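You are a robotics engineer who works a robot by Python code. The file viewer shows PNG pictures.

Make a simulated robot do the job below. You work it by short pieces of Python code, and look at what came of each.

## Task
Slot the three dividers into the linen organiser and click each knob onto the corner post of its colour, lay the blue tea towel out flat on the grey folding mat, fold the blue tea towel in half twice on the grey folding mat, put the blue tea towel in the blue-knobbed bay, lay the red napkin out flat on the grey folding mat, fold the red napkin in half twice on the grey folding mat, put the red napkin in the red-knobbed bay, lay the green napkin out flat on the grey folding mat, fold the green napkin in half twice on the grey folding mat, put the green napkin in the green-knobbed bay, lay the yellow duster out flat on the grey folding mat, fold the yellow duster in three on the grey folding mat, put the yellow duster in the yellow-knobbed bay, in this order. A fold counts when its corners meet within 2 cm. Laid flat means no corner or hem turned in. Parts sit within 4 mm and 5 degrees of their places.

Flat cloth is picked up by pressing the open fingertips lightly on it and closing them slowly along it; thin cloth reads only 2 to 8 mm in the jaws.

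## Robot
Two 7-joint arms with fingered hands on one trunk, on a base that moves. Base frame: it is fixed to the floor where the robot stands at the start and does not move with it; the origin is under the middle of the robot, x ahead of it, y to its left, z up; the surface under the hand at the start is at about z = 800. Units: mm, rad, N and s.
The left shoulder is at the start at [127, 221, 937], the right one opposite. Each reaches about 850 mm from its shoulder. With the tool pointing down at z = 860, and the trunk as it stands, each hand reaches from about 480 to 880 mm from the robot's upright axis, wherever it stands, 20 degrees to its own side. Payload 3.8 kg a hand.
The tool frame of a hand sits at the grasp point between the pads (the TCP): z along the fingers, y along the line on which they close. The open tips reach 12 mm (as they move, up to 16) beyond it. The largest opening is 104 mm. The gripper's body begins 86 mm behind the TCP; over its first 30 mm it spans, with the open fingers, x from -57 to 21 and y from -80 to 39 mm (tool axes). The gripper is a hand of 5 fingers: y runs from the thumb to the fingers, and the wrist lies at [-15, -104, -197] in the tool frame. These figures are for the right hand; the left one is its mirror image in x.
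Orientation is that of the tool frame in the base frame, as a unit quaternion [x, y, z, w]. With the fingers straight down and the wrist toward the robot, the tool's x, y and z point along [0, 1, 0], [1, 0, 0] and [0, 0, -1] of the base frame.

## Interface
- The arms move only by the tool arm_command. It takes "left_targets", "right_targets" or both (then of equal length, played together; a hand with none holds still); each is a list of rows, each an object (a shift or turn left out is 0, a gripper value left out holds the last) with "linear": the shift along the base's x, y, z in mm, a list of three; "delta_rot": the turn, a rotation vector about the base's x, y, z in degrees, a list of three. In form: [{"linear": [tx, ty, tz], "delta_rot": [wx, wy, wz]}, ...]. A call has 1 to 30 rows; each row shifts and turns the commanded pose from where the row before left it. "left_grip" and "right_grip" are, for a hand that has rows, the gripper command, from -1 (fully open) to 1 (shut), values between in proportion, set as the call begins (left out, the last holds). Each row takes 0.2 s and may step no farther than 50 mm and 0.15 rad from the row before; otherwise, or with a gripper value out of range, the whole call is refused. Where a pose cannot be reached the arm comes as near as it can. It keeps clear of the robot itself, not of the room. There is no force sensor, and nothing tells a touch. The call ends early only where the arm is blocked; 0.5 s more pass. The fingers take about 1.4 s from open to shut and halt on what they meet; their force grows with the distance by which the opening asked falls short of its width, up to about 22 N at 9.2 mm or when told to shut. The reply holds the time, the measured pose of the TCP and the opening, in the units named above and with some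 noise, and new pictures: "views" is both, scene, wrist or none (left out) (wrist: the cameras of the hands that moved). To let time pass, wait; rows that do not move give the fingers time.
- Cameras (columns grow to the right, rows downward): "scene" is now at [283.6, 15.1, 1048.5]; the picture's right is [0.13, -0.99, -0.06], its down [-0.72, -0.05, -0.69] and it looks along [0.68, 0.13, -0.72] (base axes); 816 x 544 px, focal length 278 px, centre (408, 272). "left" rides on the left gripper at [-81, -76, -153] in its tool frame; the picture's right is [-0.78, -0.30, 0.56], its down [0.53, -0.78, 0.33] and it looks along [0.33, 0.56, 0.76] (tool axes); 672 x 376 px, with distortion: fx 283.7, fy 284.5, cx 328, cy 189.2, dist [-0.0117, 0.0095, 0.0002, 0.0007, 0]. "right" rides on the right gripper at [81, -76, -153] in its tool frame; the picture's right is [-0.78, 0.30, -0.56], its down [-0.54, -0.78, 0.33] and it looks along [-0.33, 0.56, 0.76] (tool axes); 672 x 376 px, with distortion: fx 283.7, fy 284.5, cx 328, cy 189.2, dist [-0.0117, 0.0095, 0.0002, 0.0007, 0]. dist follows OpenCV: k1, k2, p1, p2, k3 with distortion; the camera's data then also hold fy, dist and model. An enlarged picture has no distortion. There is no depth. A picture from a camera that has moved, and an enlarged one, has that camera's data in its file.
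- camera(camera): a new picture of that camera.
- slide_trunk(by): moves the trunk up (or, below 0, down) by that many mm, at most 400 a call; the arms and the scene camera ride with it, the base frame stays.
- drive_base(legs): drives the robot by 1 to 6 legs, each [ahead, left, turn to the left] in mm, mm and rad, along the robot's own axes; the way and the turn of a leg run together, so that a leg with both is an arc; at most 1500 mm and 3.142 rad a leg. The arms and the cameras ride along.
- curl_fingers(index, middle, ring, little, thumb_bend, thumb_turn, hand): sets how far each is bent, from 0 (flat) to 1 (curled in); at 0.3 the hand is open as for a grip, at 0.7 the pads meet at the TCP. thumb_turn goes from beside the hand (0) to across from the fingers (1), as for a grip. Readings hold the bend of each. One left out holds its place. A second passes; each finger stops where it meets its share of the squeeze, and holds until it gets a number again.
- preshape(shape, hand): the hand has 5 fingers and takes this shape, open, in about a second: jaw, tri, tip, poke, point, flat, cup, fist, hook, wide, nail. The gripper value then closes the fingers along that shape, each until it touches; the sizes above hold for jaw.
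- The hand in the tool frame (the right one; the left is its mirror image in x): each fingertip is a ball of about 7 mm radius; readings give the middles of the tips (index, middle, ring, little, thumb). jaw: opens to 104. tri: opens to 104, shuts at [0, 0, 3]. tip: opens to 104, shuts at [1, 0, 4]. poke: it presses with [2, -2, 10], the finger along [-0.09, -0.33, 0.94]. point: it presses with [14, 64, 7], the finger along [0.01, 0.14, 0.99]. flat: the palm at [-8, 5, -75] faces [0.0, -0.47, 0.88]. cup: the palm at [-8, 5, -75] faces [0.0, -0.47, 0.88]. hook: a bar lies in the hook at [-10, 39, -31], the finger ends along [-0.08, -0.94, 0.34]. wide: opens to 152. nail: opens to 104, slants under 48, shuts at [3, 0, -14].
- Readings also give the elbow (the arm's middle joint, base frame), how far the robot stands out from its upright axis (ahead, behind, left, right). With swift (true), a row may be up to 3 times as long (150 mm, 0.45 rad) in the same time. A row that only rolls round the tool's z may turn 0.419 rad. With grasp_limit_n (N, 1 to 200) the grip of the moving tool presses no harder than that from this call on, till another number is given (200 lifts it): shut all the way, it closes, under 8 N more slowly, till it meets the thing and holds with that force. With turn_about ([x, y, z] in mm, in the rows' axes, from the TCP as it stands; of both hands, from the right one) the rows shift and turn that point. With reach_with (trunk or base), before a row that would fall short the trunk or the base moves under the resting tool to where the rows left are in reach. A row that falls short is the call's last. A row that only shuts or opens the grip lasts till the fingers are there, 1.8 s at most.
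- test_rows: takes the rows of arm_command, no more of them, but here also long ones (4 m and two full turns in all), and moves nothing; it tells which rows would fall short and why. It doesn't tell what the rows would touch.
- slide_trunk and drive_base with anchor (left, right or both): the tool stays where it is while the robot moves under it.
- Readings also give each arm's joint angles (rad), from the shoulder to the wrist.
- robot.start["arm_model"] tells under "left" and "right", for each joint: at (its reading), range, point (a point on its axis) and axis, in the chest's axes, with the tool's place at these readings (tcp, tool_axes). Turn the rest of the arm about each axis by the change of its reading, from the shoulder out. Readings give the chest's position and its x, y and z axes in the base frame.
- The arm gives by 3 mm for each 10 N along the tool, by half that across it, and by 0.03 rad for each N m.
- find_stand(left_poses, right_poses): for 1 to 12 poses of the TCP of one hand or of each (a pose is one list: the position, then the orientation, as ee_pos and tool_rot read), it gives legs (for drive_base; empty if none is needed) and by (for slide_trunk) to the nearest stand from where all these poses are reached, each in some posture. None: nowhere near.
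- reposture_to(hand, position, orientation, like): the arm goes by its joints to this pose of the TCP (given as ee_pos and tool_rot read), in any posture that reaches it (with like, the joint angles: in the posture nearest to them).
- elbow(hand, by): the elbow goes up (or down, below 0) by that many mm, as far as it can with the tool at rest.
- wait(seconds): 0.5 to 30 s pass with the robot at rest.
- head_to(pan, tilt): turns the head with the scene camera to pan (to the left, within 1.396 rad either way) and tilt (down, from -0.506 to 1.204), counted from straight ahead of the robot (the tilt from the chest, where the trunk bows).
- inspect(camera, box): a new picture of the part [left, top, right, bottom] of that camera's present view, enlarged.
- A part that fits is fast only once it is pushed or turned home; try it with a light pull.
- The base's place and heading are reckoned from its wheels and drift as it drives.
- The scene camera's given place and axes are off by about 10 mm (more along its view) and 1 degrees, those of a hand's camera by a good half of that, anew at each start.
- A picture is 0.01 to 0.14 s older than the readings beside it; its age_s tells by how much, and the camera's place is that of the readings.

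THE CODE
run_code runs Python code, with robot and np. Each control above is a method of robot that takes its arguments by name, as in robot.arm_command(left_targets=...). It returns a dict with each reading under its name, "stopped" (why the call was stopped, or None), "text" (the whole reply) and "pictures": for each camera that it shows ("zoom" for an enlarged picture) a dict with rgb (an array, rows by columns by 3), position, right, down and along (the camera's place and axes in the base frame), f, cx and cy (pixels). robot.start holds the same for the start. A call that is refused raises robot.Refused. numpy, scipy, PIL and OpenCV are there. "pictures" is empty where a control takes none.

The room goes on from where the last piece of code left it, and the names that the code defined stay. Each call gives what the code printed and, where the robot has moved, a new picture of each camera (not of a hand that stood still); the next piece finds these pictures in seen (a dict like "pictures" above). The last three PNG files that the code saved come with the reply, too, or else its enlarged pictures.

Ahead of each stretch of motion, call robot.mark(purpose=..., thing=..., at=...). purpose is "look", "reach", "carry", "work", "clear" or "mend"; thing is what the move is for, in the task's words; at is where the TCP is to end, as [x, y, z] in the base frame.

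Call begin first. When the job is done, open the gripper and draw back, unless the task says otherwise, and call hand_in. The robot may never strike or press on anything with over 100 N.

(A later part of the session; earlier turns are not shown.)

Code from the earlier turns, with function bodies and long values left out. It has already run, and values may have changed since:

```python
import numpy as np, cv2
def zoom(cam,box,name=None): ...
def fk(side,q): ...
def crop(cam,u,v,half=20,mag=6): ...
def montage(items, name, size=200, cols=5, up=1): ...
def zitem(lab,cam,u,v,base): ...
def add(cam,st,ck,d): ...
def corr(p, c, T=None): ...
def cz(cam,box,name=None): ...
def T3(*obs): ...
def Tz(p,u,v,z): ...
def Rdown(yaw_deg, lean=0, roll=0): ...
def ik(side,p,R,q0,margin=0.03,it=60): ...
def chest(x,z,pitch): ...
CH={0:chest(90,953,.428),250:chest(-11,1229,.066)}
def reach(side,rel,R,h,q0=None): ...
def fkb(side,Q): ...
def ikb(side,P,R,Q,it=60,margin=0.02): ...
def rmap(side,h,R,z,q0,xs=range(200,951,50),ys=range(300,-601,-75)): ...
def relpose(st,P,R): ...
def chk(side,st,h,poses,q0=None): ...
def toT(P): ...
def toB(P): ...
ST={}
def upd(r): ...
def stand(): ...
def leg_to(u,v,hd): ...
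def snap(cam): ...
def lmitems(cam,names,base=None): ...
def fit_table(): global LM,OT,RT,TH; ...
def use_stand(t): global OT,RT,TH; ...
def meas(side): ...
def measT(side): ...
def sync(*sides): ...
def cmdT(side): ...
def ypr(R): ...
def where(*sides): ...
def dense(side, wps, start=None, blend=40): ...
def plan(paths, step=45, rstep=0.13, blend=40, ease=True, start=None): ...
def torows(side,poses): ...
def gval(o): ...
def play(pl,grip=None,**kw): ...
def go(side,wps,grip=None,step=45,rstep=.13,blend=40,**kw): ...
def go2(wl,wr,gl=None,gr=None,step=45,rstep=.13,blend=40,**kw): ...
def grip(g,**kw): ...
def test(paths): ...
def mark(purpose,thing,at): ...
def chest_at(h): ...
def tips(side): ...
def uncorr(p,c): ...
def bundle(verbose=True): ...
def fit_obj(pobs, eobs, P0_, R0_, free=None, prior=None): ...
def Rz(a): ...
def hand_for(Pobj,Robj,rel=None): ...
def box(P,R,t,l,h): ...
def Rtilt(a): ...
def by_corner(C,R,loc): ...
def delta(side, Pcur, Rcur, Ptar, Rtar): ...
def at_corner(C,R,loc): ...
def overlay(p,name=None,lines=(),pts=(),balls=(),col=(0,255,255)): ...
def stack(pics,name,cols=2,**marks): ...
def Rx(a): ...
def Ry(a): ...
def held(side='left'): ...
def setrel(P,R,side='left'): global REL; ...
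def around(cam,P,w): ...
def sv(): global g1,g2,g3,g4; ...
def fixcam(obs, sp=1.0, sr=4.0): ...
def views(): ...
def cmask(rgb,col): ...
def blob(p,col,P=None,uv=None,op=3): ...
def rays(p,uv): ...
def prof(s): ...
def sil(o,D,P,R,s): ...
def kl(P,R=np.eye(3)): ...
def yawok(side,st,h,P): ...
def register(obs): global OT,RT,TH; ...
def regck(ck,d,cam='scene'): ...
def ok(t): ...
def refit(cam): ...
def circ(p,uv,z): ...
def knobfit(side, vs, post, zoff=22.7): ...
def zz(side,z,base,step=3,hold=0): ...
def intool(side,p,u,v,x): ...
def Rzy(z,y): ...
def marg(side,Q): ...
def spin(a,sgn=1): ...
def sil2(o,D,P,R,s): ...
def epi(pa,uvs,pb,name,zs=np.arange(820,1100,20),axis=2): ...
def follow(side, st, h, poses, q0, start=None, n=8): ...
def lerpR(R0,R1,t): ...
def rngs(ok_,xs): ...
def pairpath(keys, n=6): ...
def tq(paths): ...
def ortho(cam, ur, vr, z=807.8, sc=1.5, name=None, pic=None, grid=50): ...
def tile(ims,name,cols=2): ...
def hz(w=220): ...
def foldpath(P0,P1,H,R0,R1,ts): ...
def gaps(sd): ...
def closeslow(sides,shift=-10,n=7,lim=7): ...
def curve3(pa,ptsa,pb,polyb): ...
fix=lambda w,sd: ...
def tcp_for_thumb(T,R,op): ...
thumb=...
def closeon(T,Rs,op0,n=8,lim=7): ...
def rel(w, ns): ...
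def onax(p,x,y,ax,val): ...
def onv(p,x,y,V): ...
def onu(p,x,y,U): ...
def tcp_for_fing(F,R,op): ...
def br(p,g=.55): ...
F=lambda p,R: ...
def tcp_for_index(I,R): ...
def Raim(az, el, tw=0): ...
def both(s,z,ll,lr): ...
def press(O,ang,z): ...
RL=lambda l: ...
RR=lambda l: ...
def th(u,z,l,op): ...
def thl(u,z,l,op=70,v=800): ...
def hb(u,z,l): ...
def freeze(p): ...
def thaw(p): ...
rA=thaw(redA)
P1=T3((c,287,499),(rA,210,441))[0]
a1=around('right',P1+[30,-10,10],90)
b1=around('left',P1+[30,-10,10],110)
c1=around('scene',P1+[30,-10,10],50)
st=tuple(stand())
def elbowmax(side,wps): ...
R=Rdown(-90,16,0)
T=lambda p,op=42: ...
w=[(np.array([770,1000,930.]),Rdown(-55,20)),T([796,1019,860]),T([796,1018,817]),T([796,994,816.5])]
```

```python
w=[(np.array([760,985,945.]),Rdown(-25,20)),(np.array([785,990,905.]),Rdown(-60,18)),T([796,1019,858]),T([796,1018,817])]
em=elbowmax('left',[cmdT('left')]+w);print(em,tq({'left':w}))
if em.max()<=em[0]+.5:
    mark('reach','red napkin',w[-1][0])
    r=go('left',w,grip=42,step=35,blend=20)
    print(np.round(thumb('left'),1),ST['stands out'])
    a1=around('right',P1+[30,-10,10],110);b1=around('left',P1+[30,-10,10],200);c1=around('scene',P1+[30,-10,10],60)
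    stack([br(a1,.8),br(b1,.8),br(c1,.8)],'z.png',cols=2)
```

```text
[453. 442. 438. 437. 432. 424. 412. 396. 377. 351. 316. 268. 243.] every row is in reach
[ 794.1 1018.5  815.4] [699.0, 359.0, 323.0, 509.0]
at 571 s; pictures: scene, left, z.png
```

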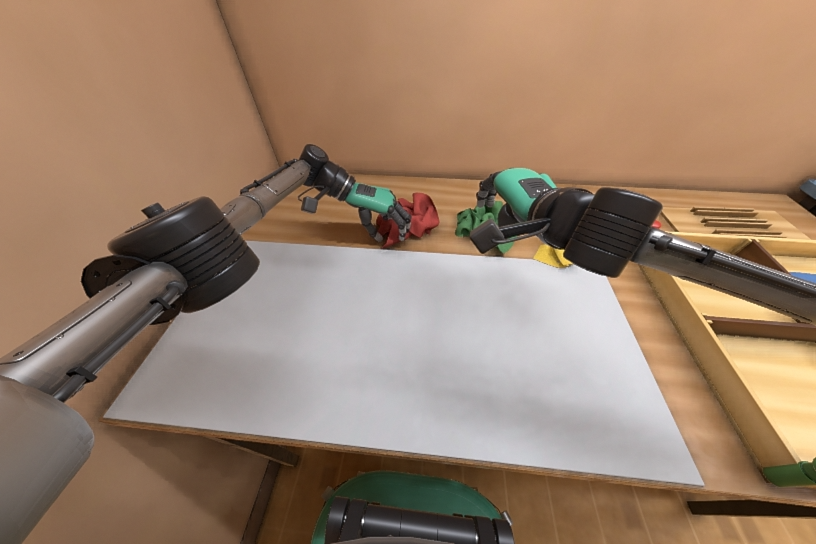

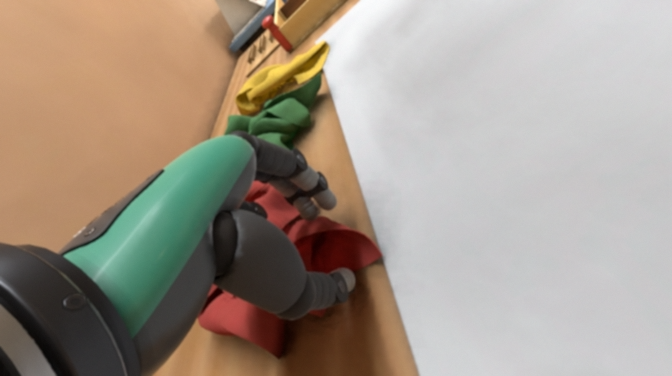

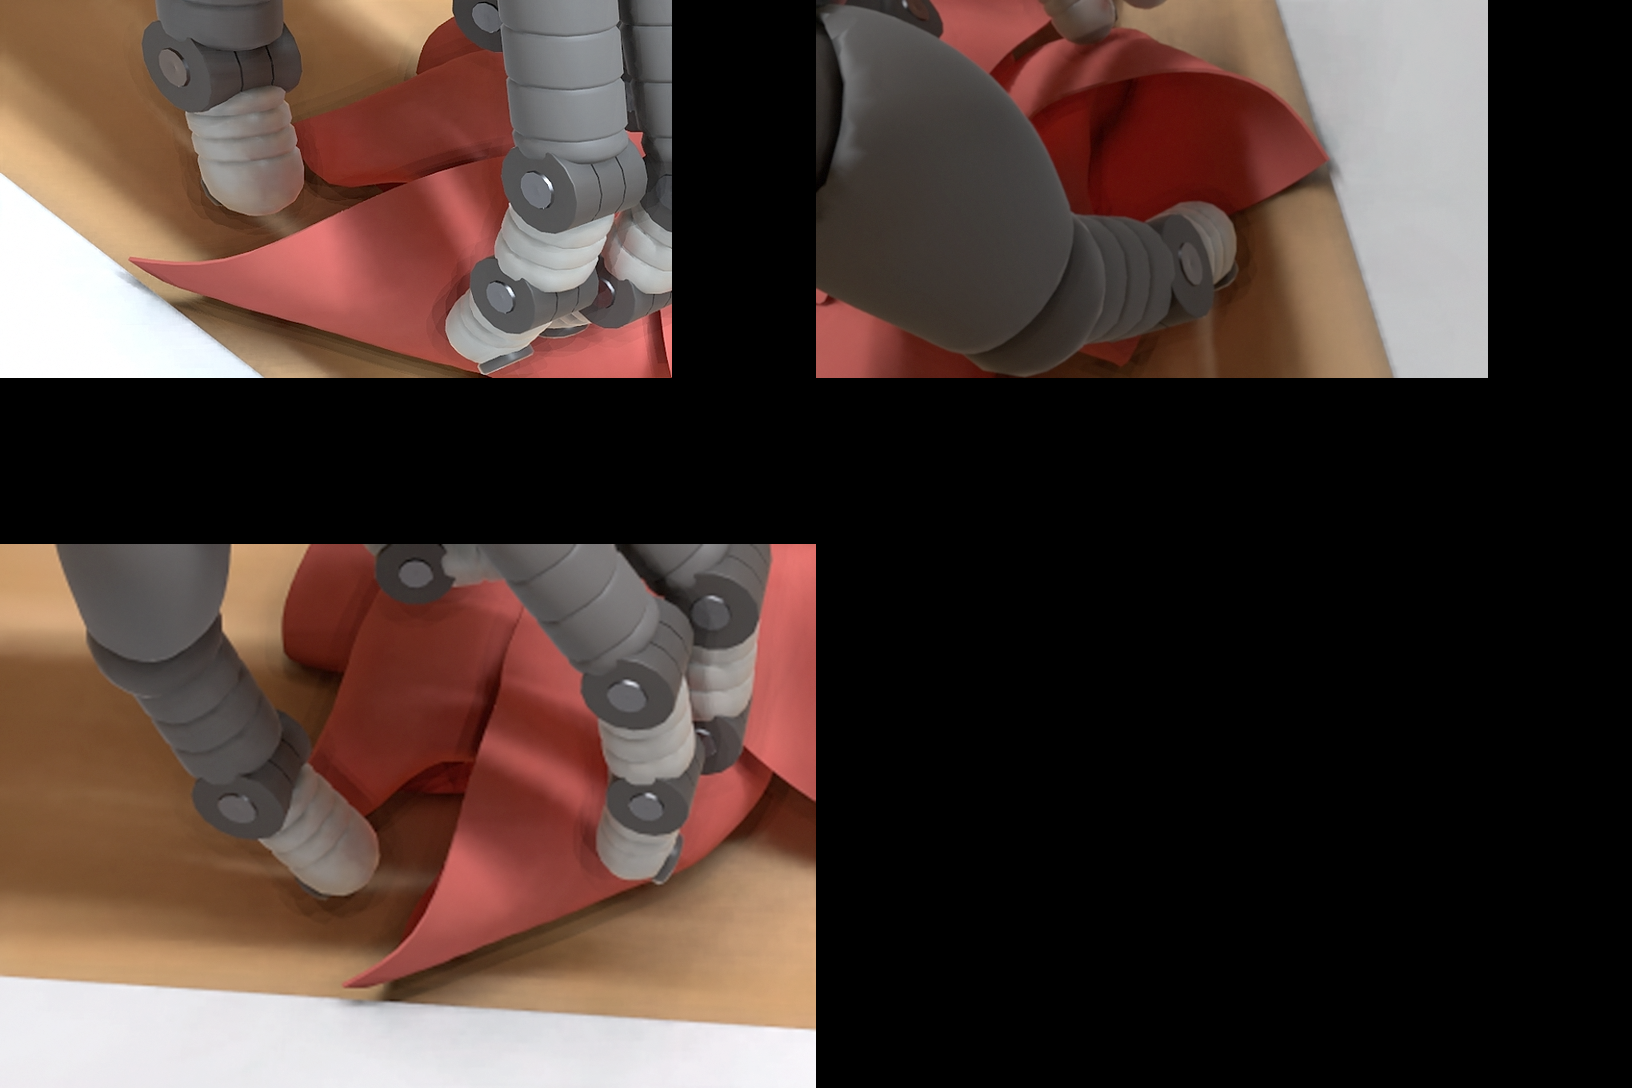

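```python
w=[T([796,994,817.5])]
r=go('left',w,step=12)
r=closeon({'left':[796,992,817.5]},{'left':R},42,n=6,lim=12)
r=play({'left':[cmdT('left')]*3})
print(gaps('left'),np.round(thumb('left'),1))
a1=around('right',P1+[30,-10,10],110);b1=around('left',P1+[30,-10,10],200);c1=around('scene',P1+[30,-10,10],60)
stack([br(a1,.8),br(b1,.8),br(c1,.8)],'z.png',cols=2)
```

```text
[12.3 14. ] [793.8 987.7 816.3]
at 577 s; pictures: scene, left, z.png
```

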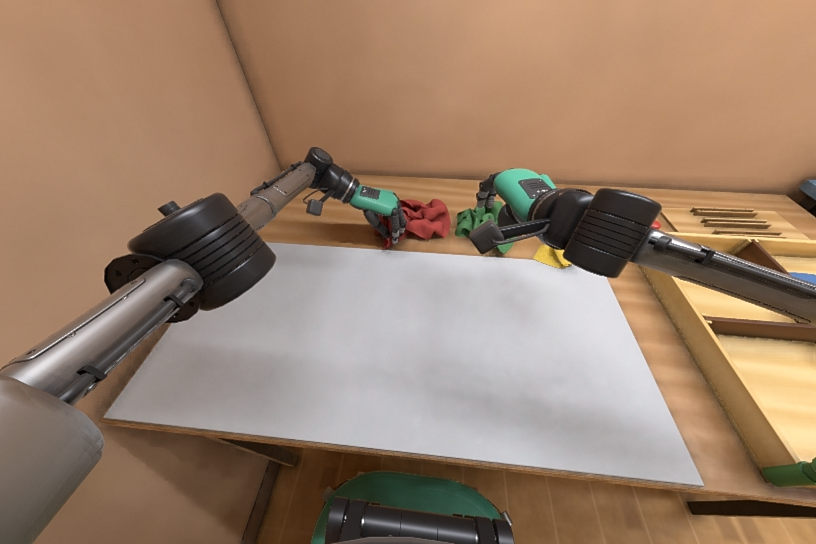

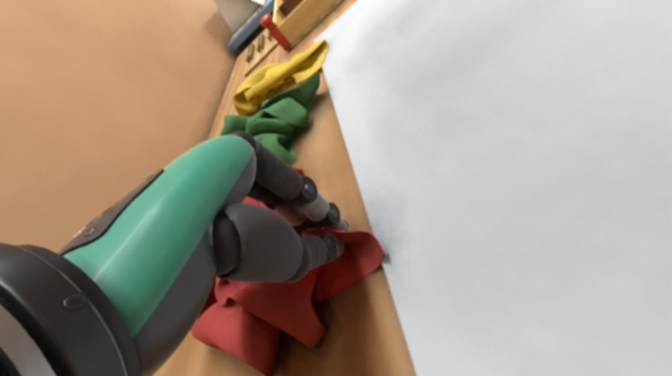

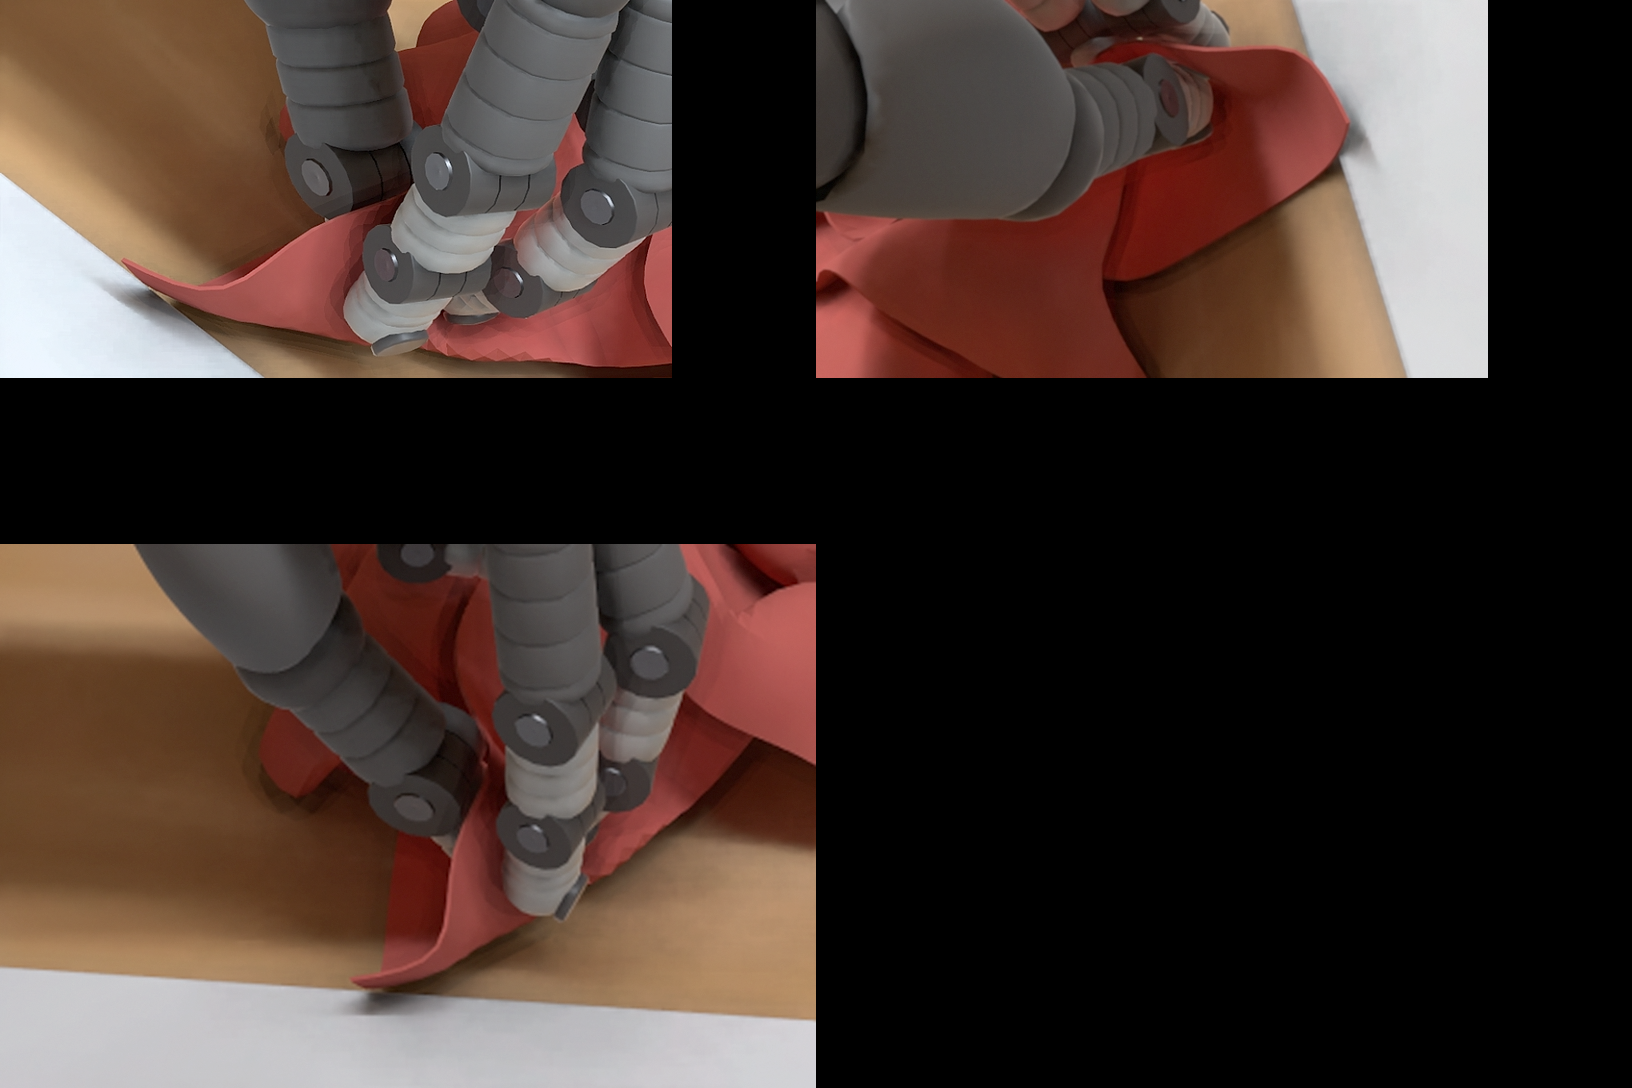

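```python
P0,R0=cmdT('left');Rh=Rdown(-5,0,-85)
w=[(P0+[-3,0,60],R0),(np.array([775,960,1050.]),lerpR(R0,Rh,.35)),(np.array([745,930,1290.]),Rh)]
print(elbowmax('left',w),tq({'left':w}))
```

```text
[270. 298. 307. 317. 326. 336. 346. 356. 366. 377. 387. 397. 406. 415. 423. 430. 432.] every row is in reach
at 577 s; pictures: scene
```

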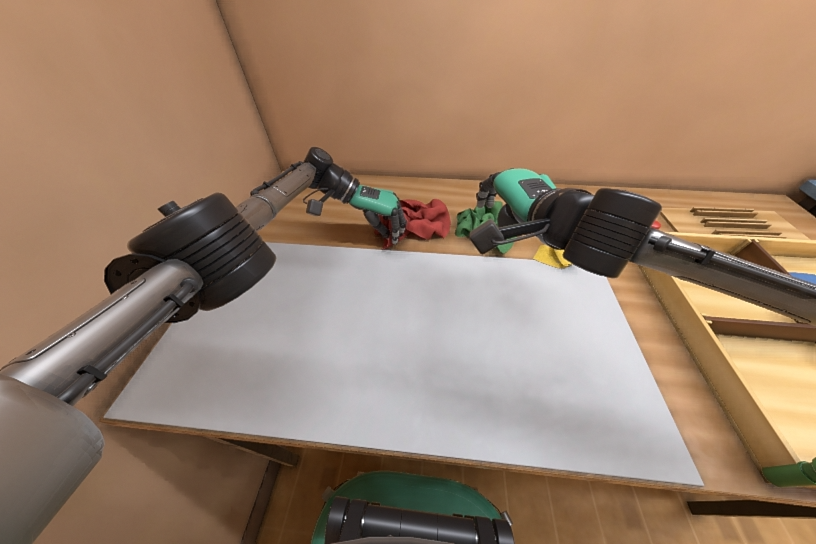

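```python
Pr,Rr=cmdT('right');Rhr=Rdown(10,0,80)
wr=[(Pr+[0,-20,5],Rr),(np.array([685,740,990.]),lerpR(Rr,Rhr,.4)),(np.array([700,720,1000.]),Rhr)]
print(tq({'left':w,'right':wr}))
mark('carry','red napkin',w[-1][0])
r=go2(w,wr,gr=60,step=35,blend=40)
print(gaps('left'),ST['stands out'])
c=cz('scene',[200,0,640,293])
stack([br(c,.8),br(snap('right'),.8),br(snap('left'),.8)],'z.png',cols=2)
```

```text
every row is in reach
[10.7 13.6] [635.0, 359.0, 508.0, 542.0]
at 581 s; pictures: scene, right, left, z.png
```

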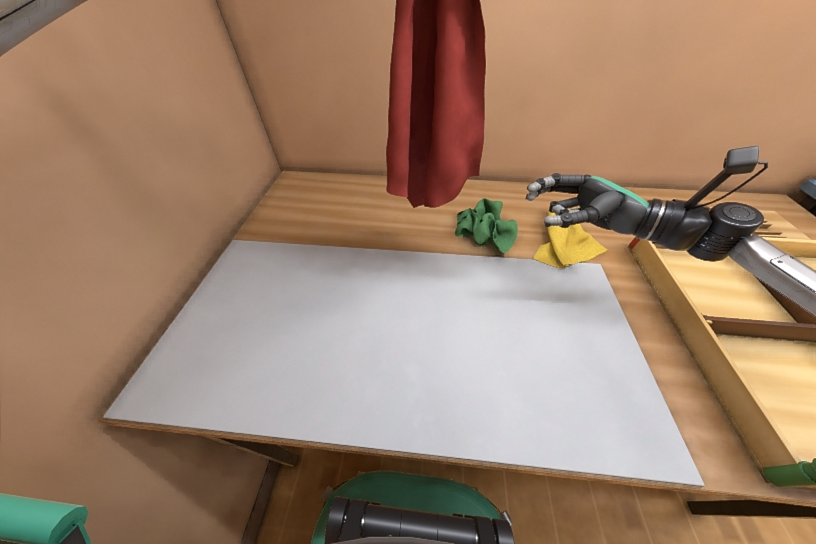

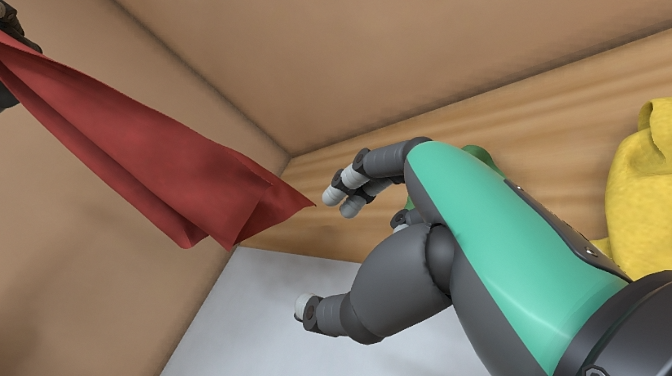

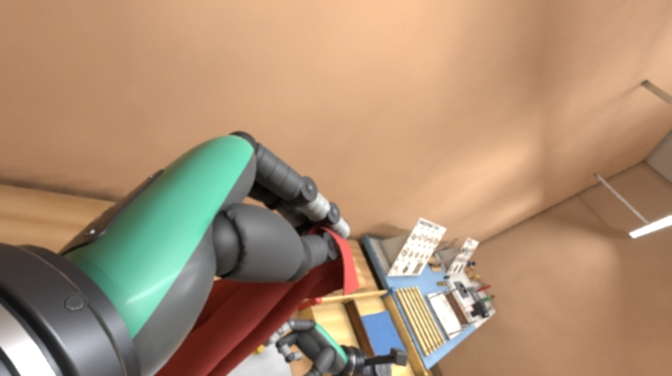

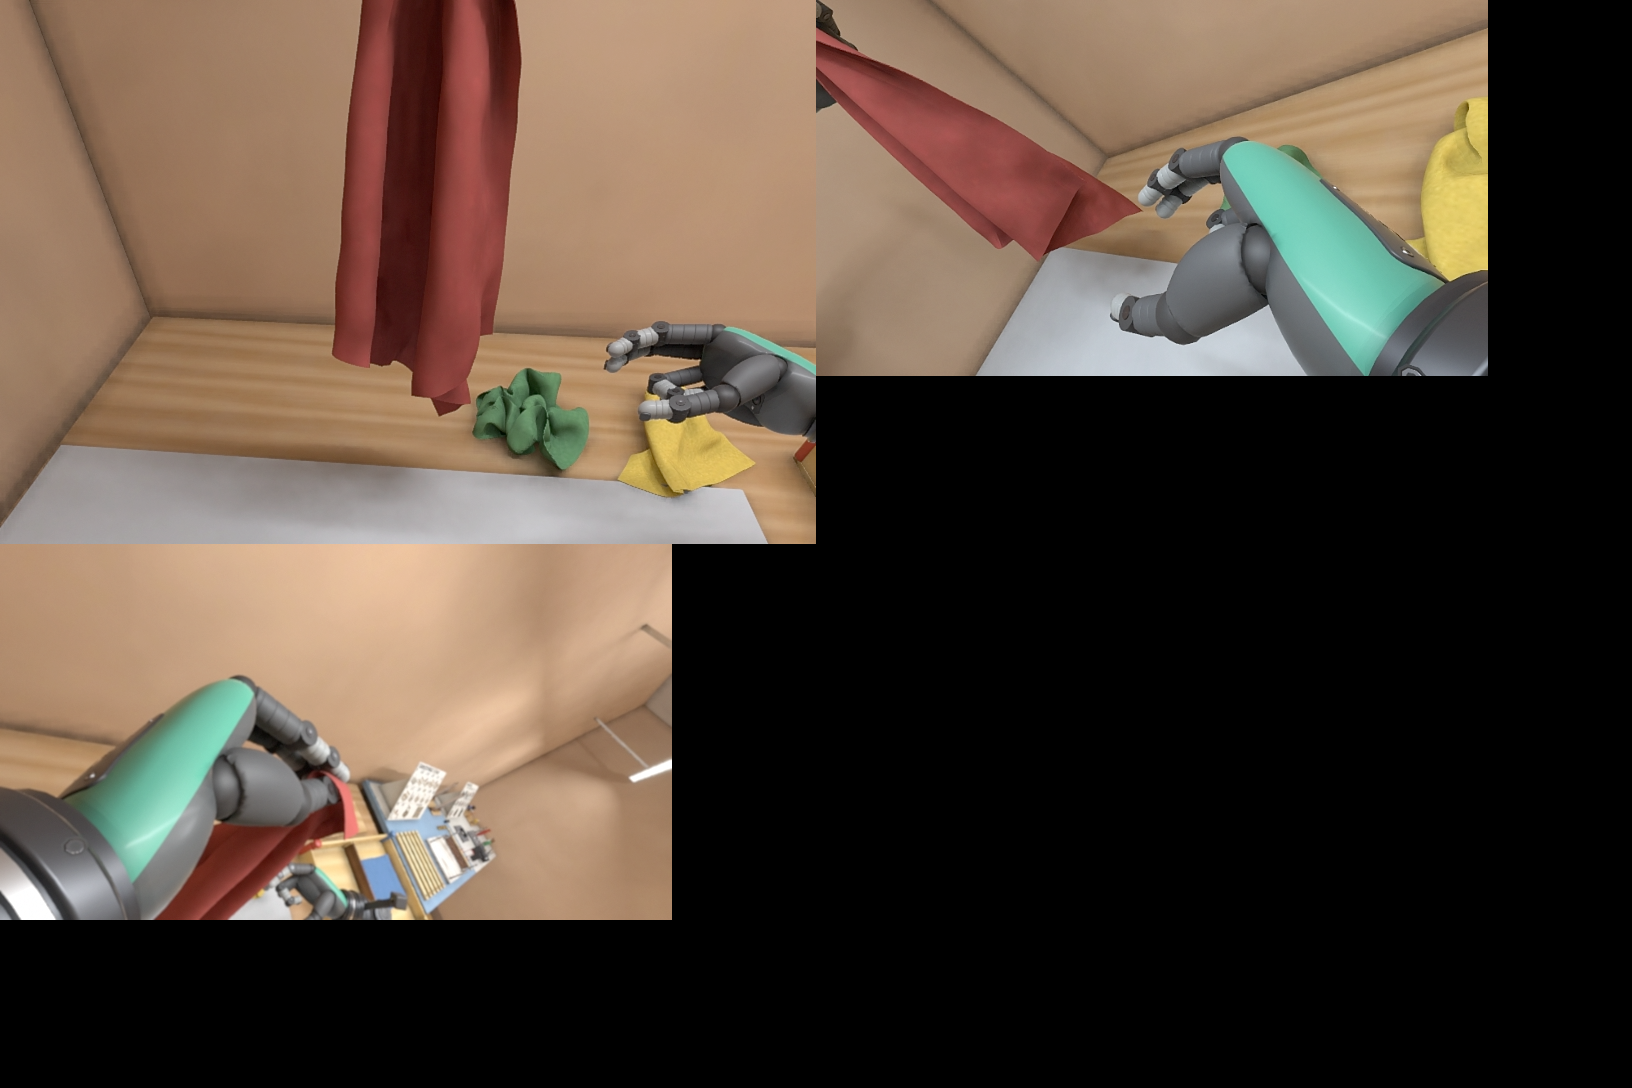

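```python
mark('carry','red napkin',[530,810,1290])
r=upd(robot.drive_base(legs=[leg_to(-70,770,0)]));sync()
ck=montage(lmitems('scene',['mnr','mfr','mnl','mfl']),'m_s.png',size=200,cols=4);print(stand(),cmdT('left')[0],gaps('left'))
r=upd(robot.wait(seconds=1))
P0=cmdT('left')[0]
c=around('scene',P0+[0,0,-320],260);a=around('right',P0+[0,0,-320],260)
stack([br(c,.65),br(a,.65)],'z.png',cols=2)
```

```text
[-73.85 767.6    0.29] [ 514.64  814.66 1290.6 ] [10.7 13.6]
at 587 s; pictures: scene, right, left, m_s.png, z.png
```

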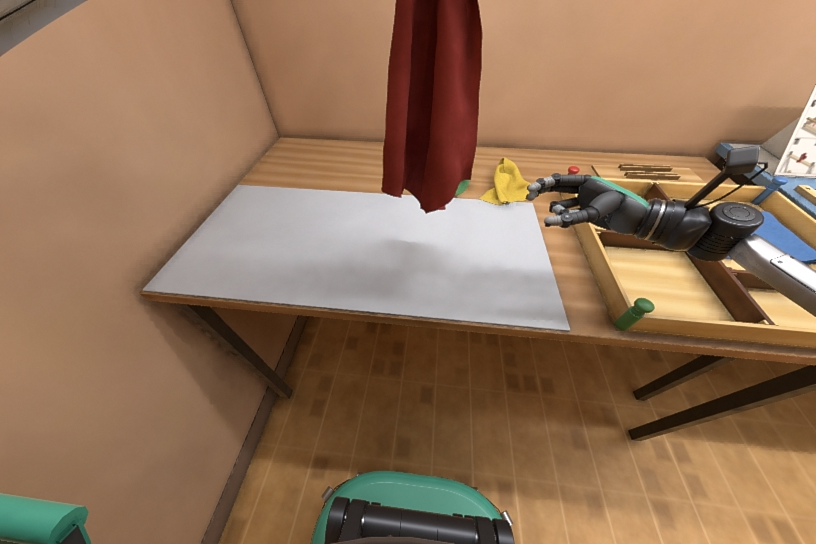

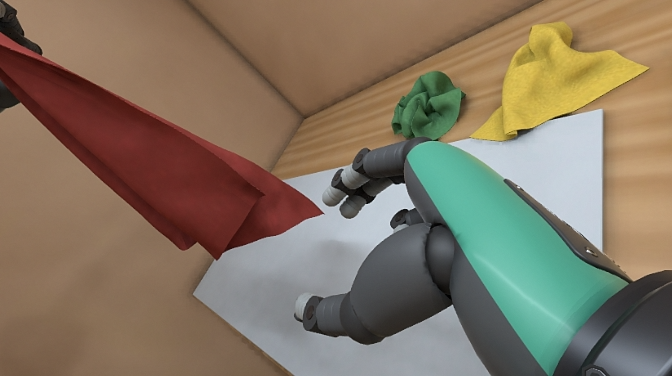

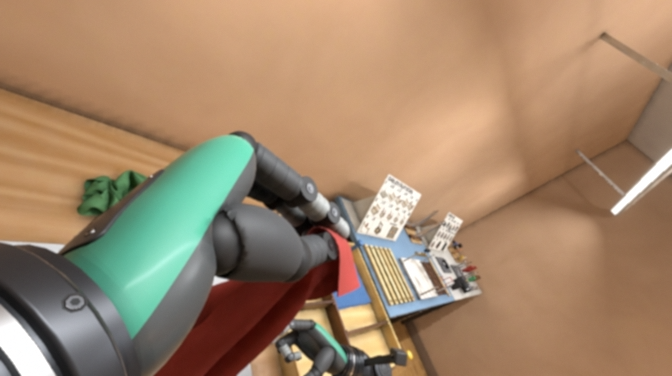

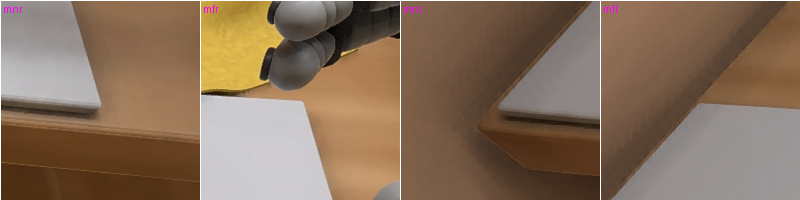

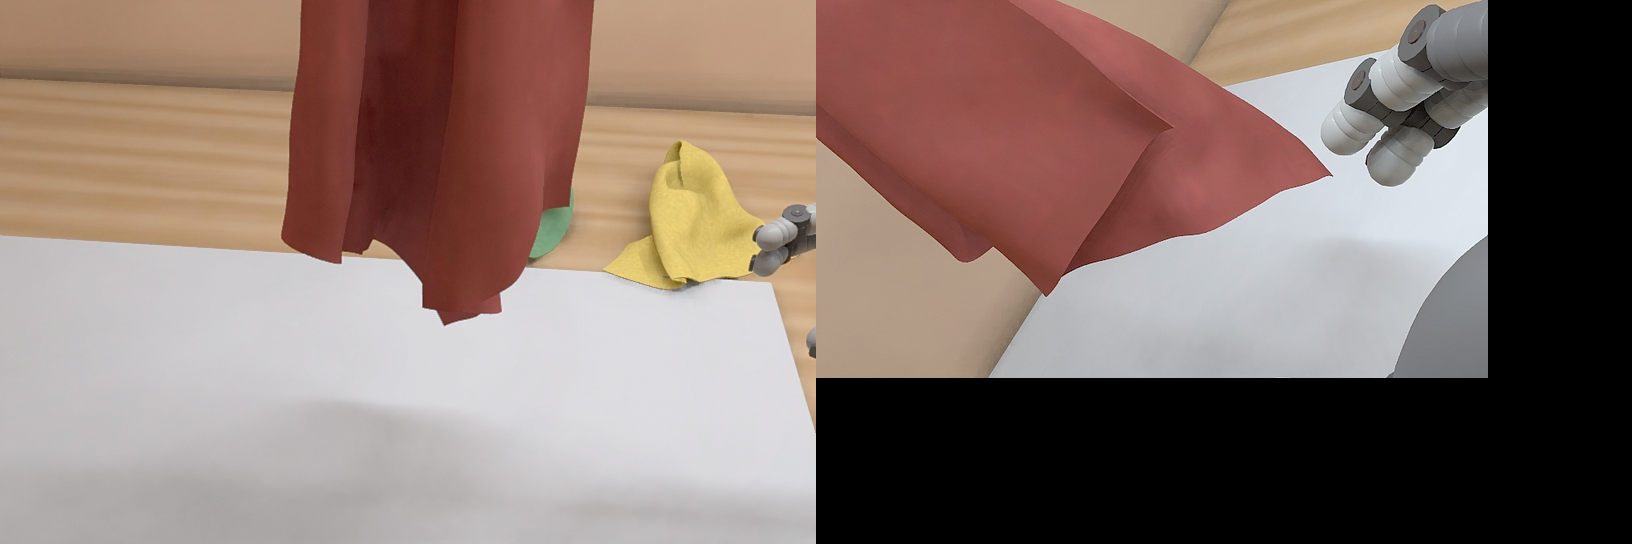

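```python
regck(ck,dict(mnr=(100,104),mfr=(303,101),mnl=(499,109)));sync();P0=cmdT('left')[0]
r=upd(robot.wait(seconds=1))
c=around('scene',P0+[0,-30,-290],150);a=around('right',P0+[0,-30,-290],220);c2=cz('scene',[300,0,630,220]);a2=cz('right',[0,0,400,224])
stack([br(c,.6),br(a,.6),br(c2,.6),br(a2,.6)],'z.png',cols=2)
```

```text
shift [-1.16 -0.37  1.33] res [ 1.3  0.  -0.6  0.1 -0.7 -1. ] stand [-72.12 769.21   0.22]
at 590 s; pictures: scene, z.png
```

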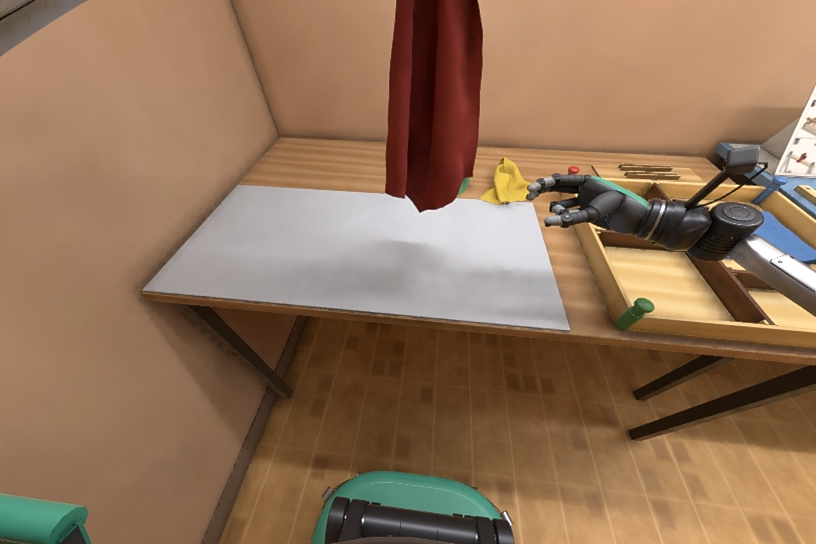

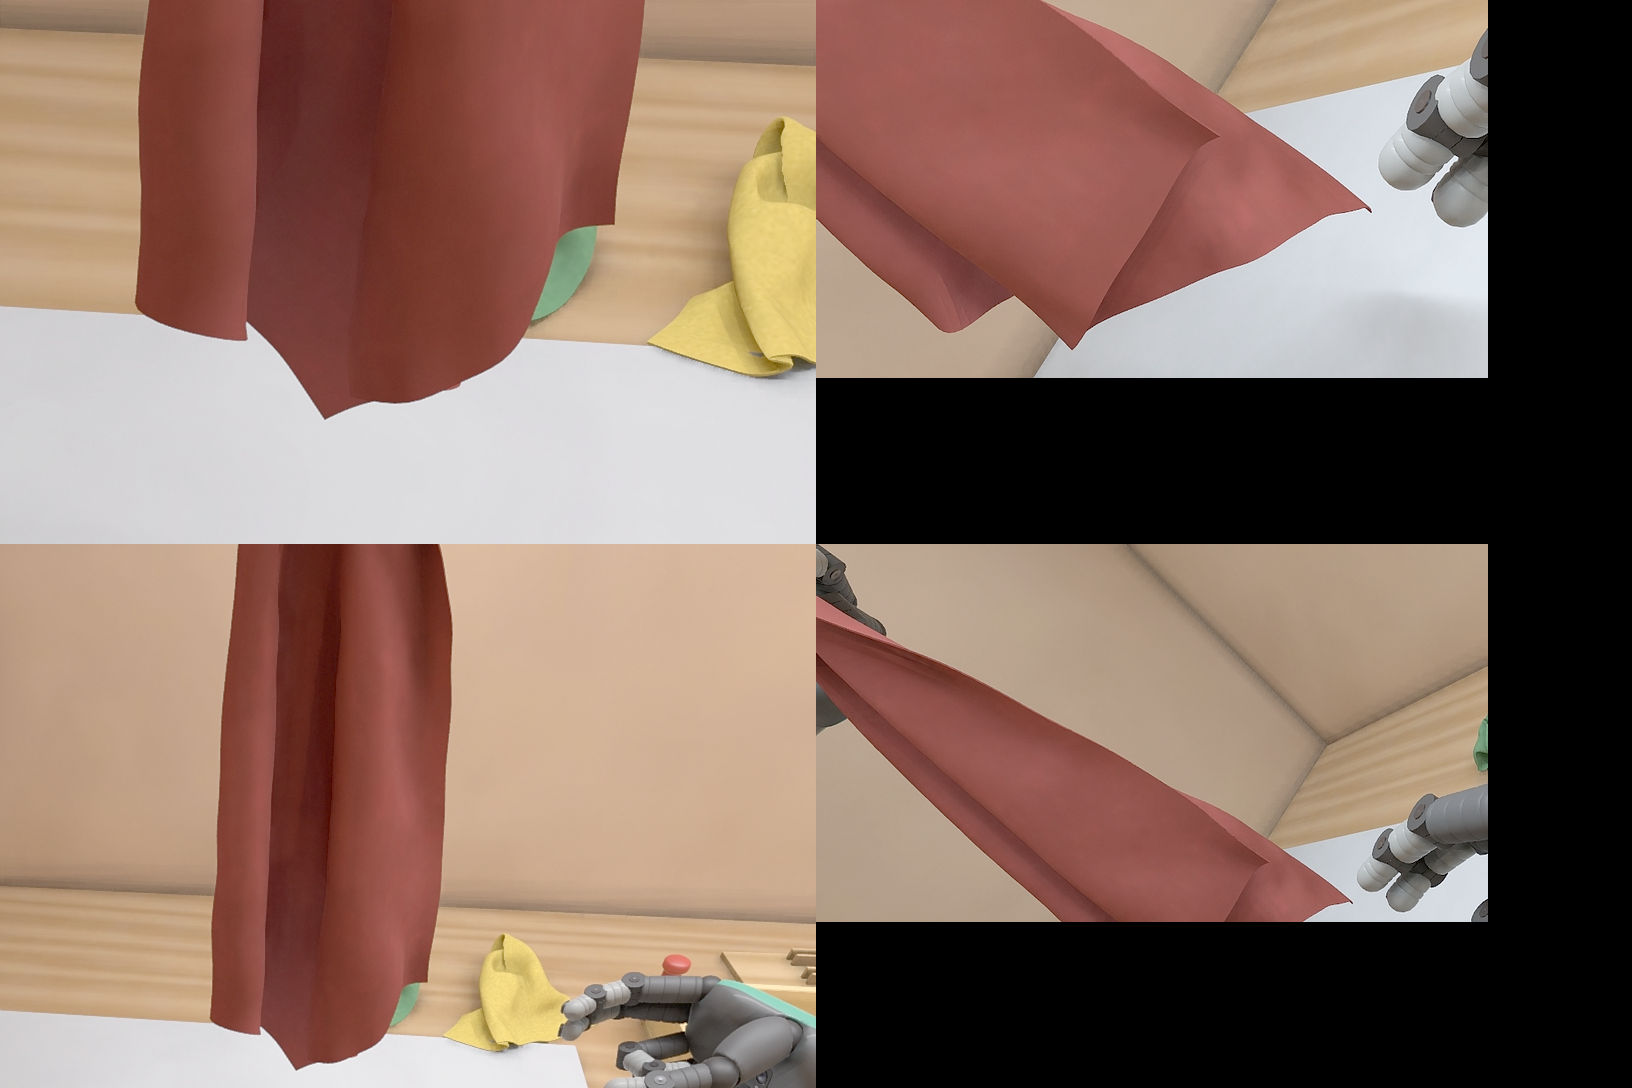

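```python
print('corner',T3((c,615,224),(a,404,136)),'tip',T3((c,460,387),(a,555,211)),T3((c,325,418),(a,555,211)),P0)
print('vertical hem');curve3(a,[(370,115),(330,85),(280,42),(235,3)],c,np.array([(615,224),(617,180),(628,120),(638,60),(643,0)],float))
print('bottom hem');curve3(a,[(385,147),(355,190),(320,245),(285,305),(258,348)],c,np.array([(615,224),(590,225),(562,232),(548,270),(530,325),(505,358),(450,385),(400,402),(352,397)],float))
```

```text
corner (array([ 526.52,  721.6 , 1014.55]), [1.5, 1.5]) tip (array([557.26, 762.29, 925.12]), [2.6, 2.6]) (array([578.92, 814.28, 891.58]), [1.3, 1.3]) [ 515.88  815.22 1291.  ]
vertical hem
(370, 115) [  0. 616. 196.] [ 525.1  723.3 1026.2]
(330, 85) [  0. 623. 148.] [ 525.3  724.  1042.1]
(280, 42) [  0. 634.  82.] [ 526.5  724.1 1061.8]
(235, 3) [  0. 641.  22.] [ 527.9  725.1 1078.5]
bottom hem
(385, 147) [  0. 559. 240.] [ 524.8  738.6 1010.7]
(355, 190) [  0. 548. 270.] [ 507.5  742.3 1010.5]
(320, 245) [  0. 534. 311.] [ 486.5  746.4 1009.3]
(285, 305) [  0. 494. 364.] [ 465.8  758.  1004.4]
(258, 348) [  1. 400. 402.] [452.7 784.3 996.4]
at 590 s; pictures: none, as the robot has not moved
```

```python
Rg=Rdown(22,0,85);Pg=np.array([524,738,1034.])
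w=[(Pg-70*Rg[:,2],Rg),(Pg-22*Rg[:,2],Rg)];print(tq({'right':w+[(Pg,Rg)]}))
mark('reach','red napkin',Pg)
r=go('right',w,grip=48,step=30,blend=20)
c=around('scene',Pg,120);a=around('right',Pg,200)
stack([br(c,.6),br(a,.6)],'z.png',cols=2);print(np.round(toT(tips('right')),1)[[0,1,4]])
```

```text
every row is in reach
[[ 560.   734.7 1043. ]
 [ 561.   733.1 1026.3]
 [ 502.6  709.  1034.9]]
at 592 s; pictures: scene, right, z.png
```

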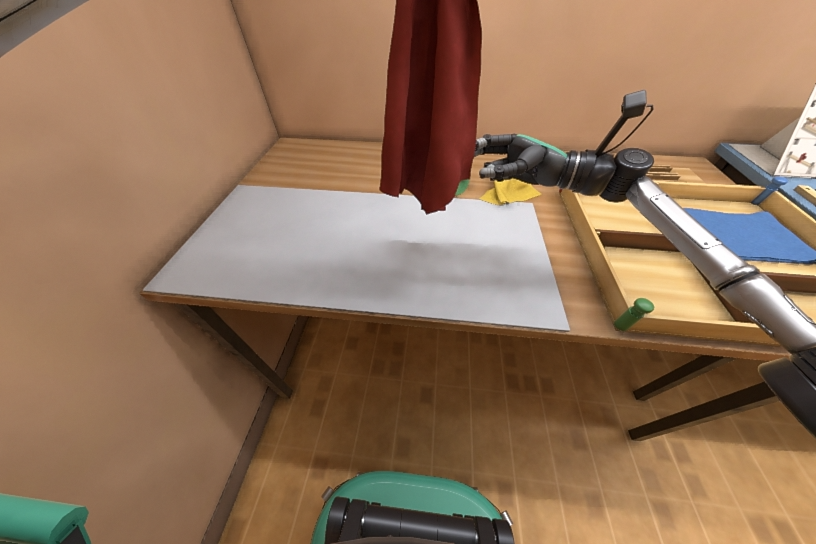

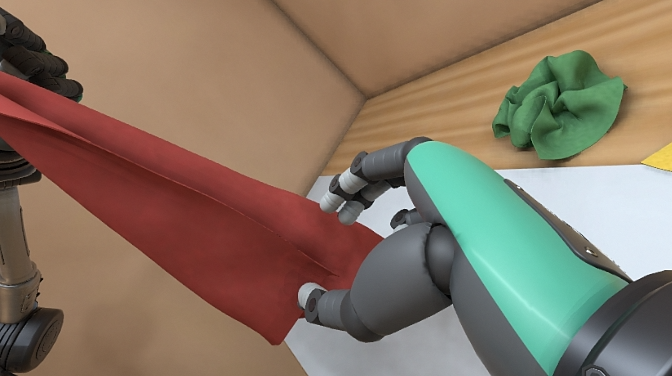

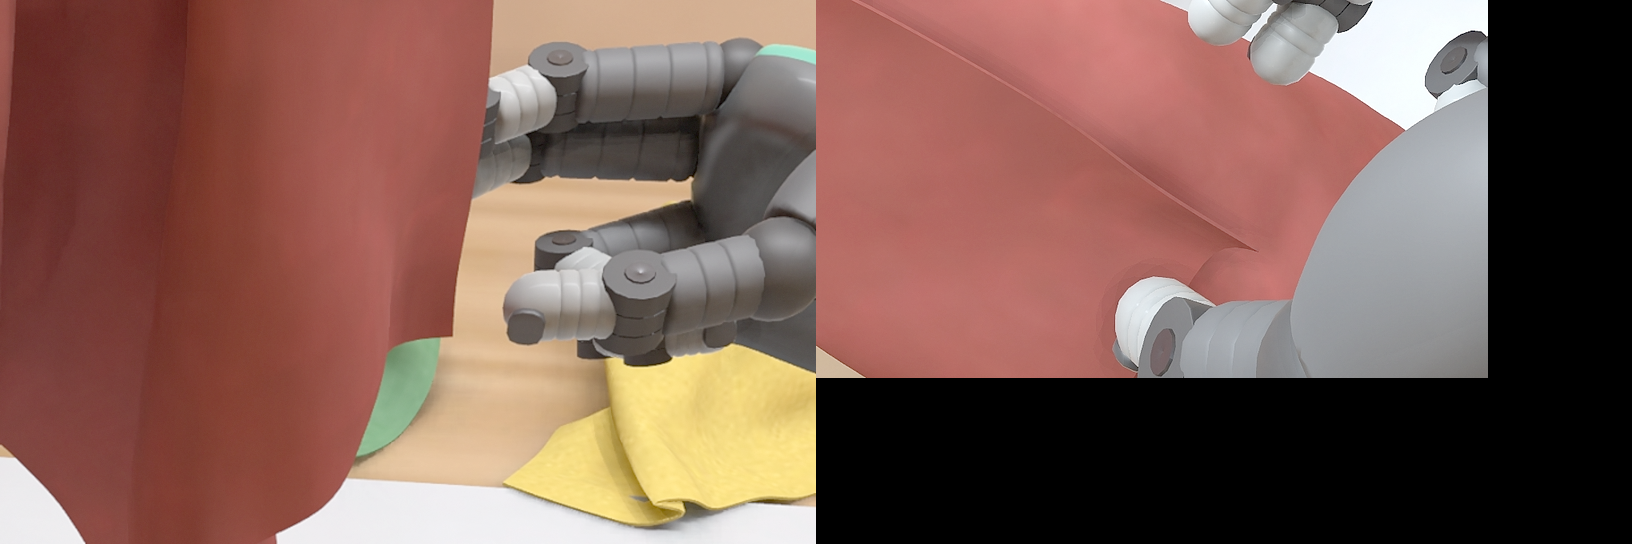

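```python
Cn,e=T3((c,452,336),(a,441,250));print(Cn,e)
Pg=np.array([Cn[0]-3,Cn[1]+16,Cn[2]+20]);print(Pg)
r=go('right',[(Pg,Rg)],step=14)
r=play({'right':[cmdT('right')]*7},{'right':0},grasp_limit_n=12)
print(gaps('right'),gaps('left'))
c=around('scene',Pg,120);a=around('right',Pg,200)
stack([br(c,.6),br(a,.6)],'z.png',cols=2)
```

```text
[ 524.63  723.78 1015.64] [1.5, 1.5]
[ 521.63  739.78 1035.64]
[15.2 14.1] [10.7 13.6]
at 598 s; pictures: scene, right, z.png
```

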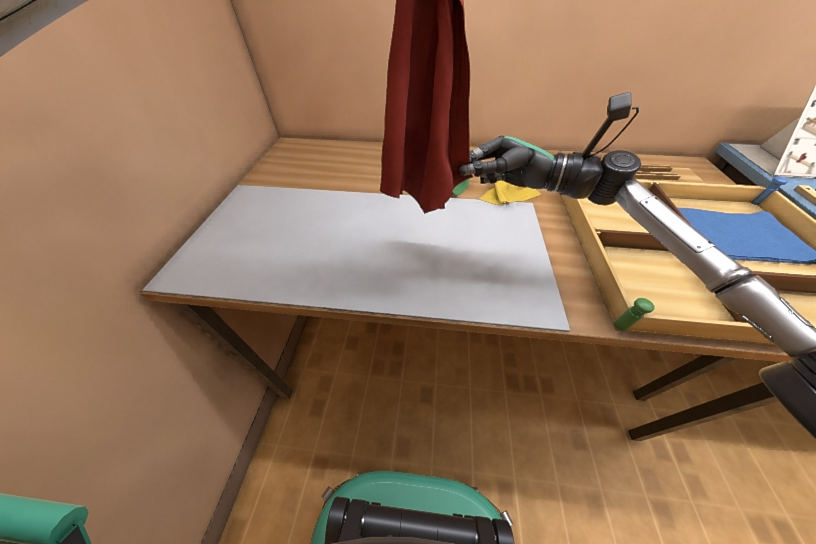

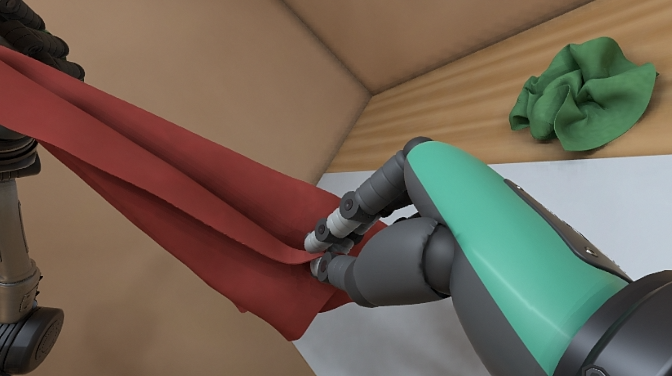

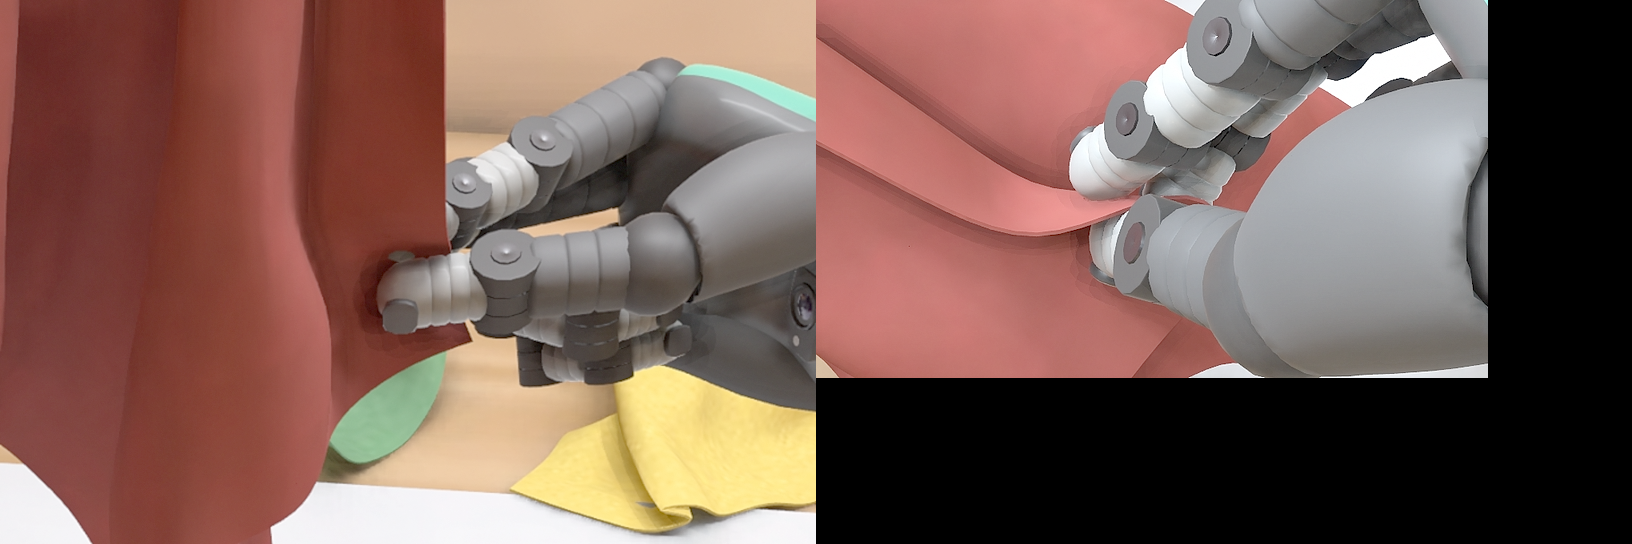

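```python
RlH=Rdown(-5,0,-75);RrH=Rdown(10,10,20)
wl,wr=pairpath([([560,860,1260],Rdown(-5,0,-82),[565,660,1100],Rdown(15,5,55)),([600,900,1170],RlH,[600,636,1170],RrH)],n=4)
print(tq({'left':wl,'right':wr}),elbowmax('left',wl).max())
mark('work','red napkin',wr[-1][0])
r=go2(wl,wr,step=32,blend=15)
print(gaps('right'),gaps('left'))
c=cz('scene',[230,0,650,280])
stack([br(c,.65)]+[br(p,.65) for p in hz(260)],'z.png',cols=2)
```

```text
every row is in reach 431.0
[13.5 13.5] [10.7 13.6]
at 602 s; pictures: scene, right, left, z.png
```

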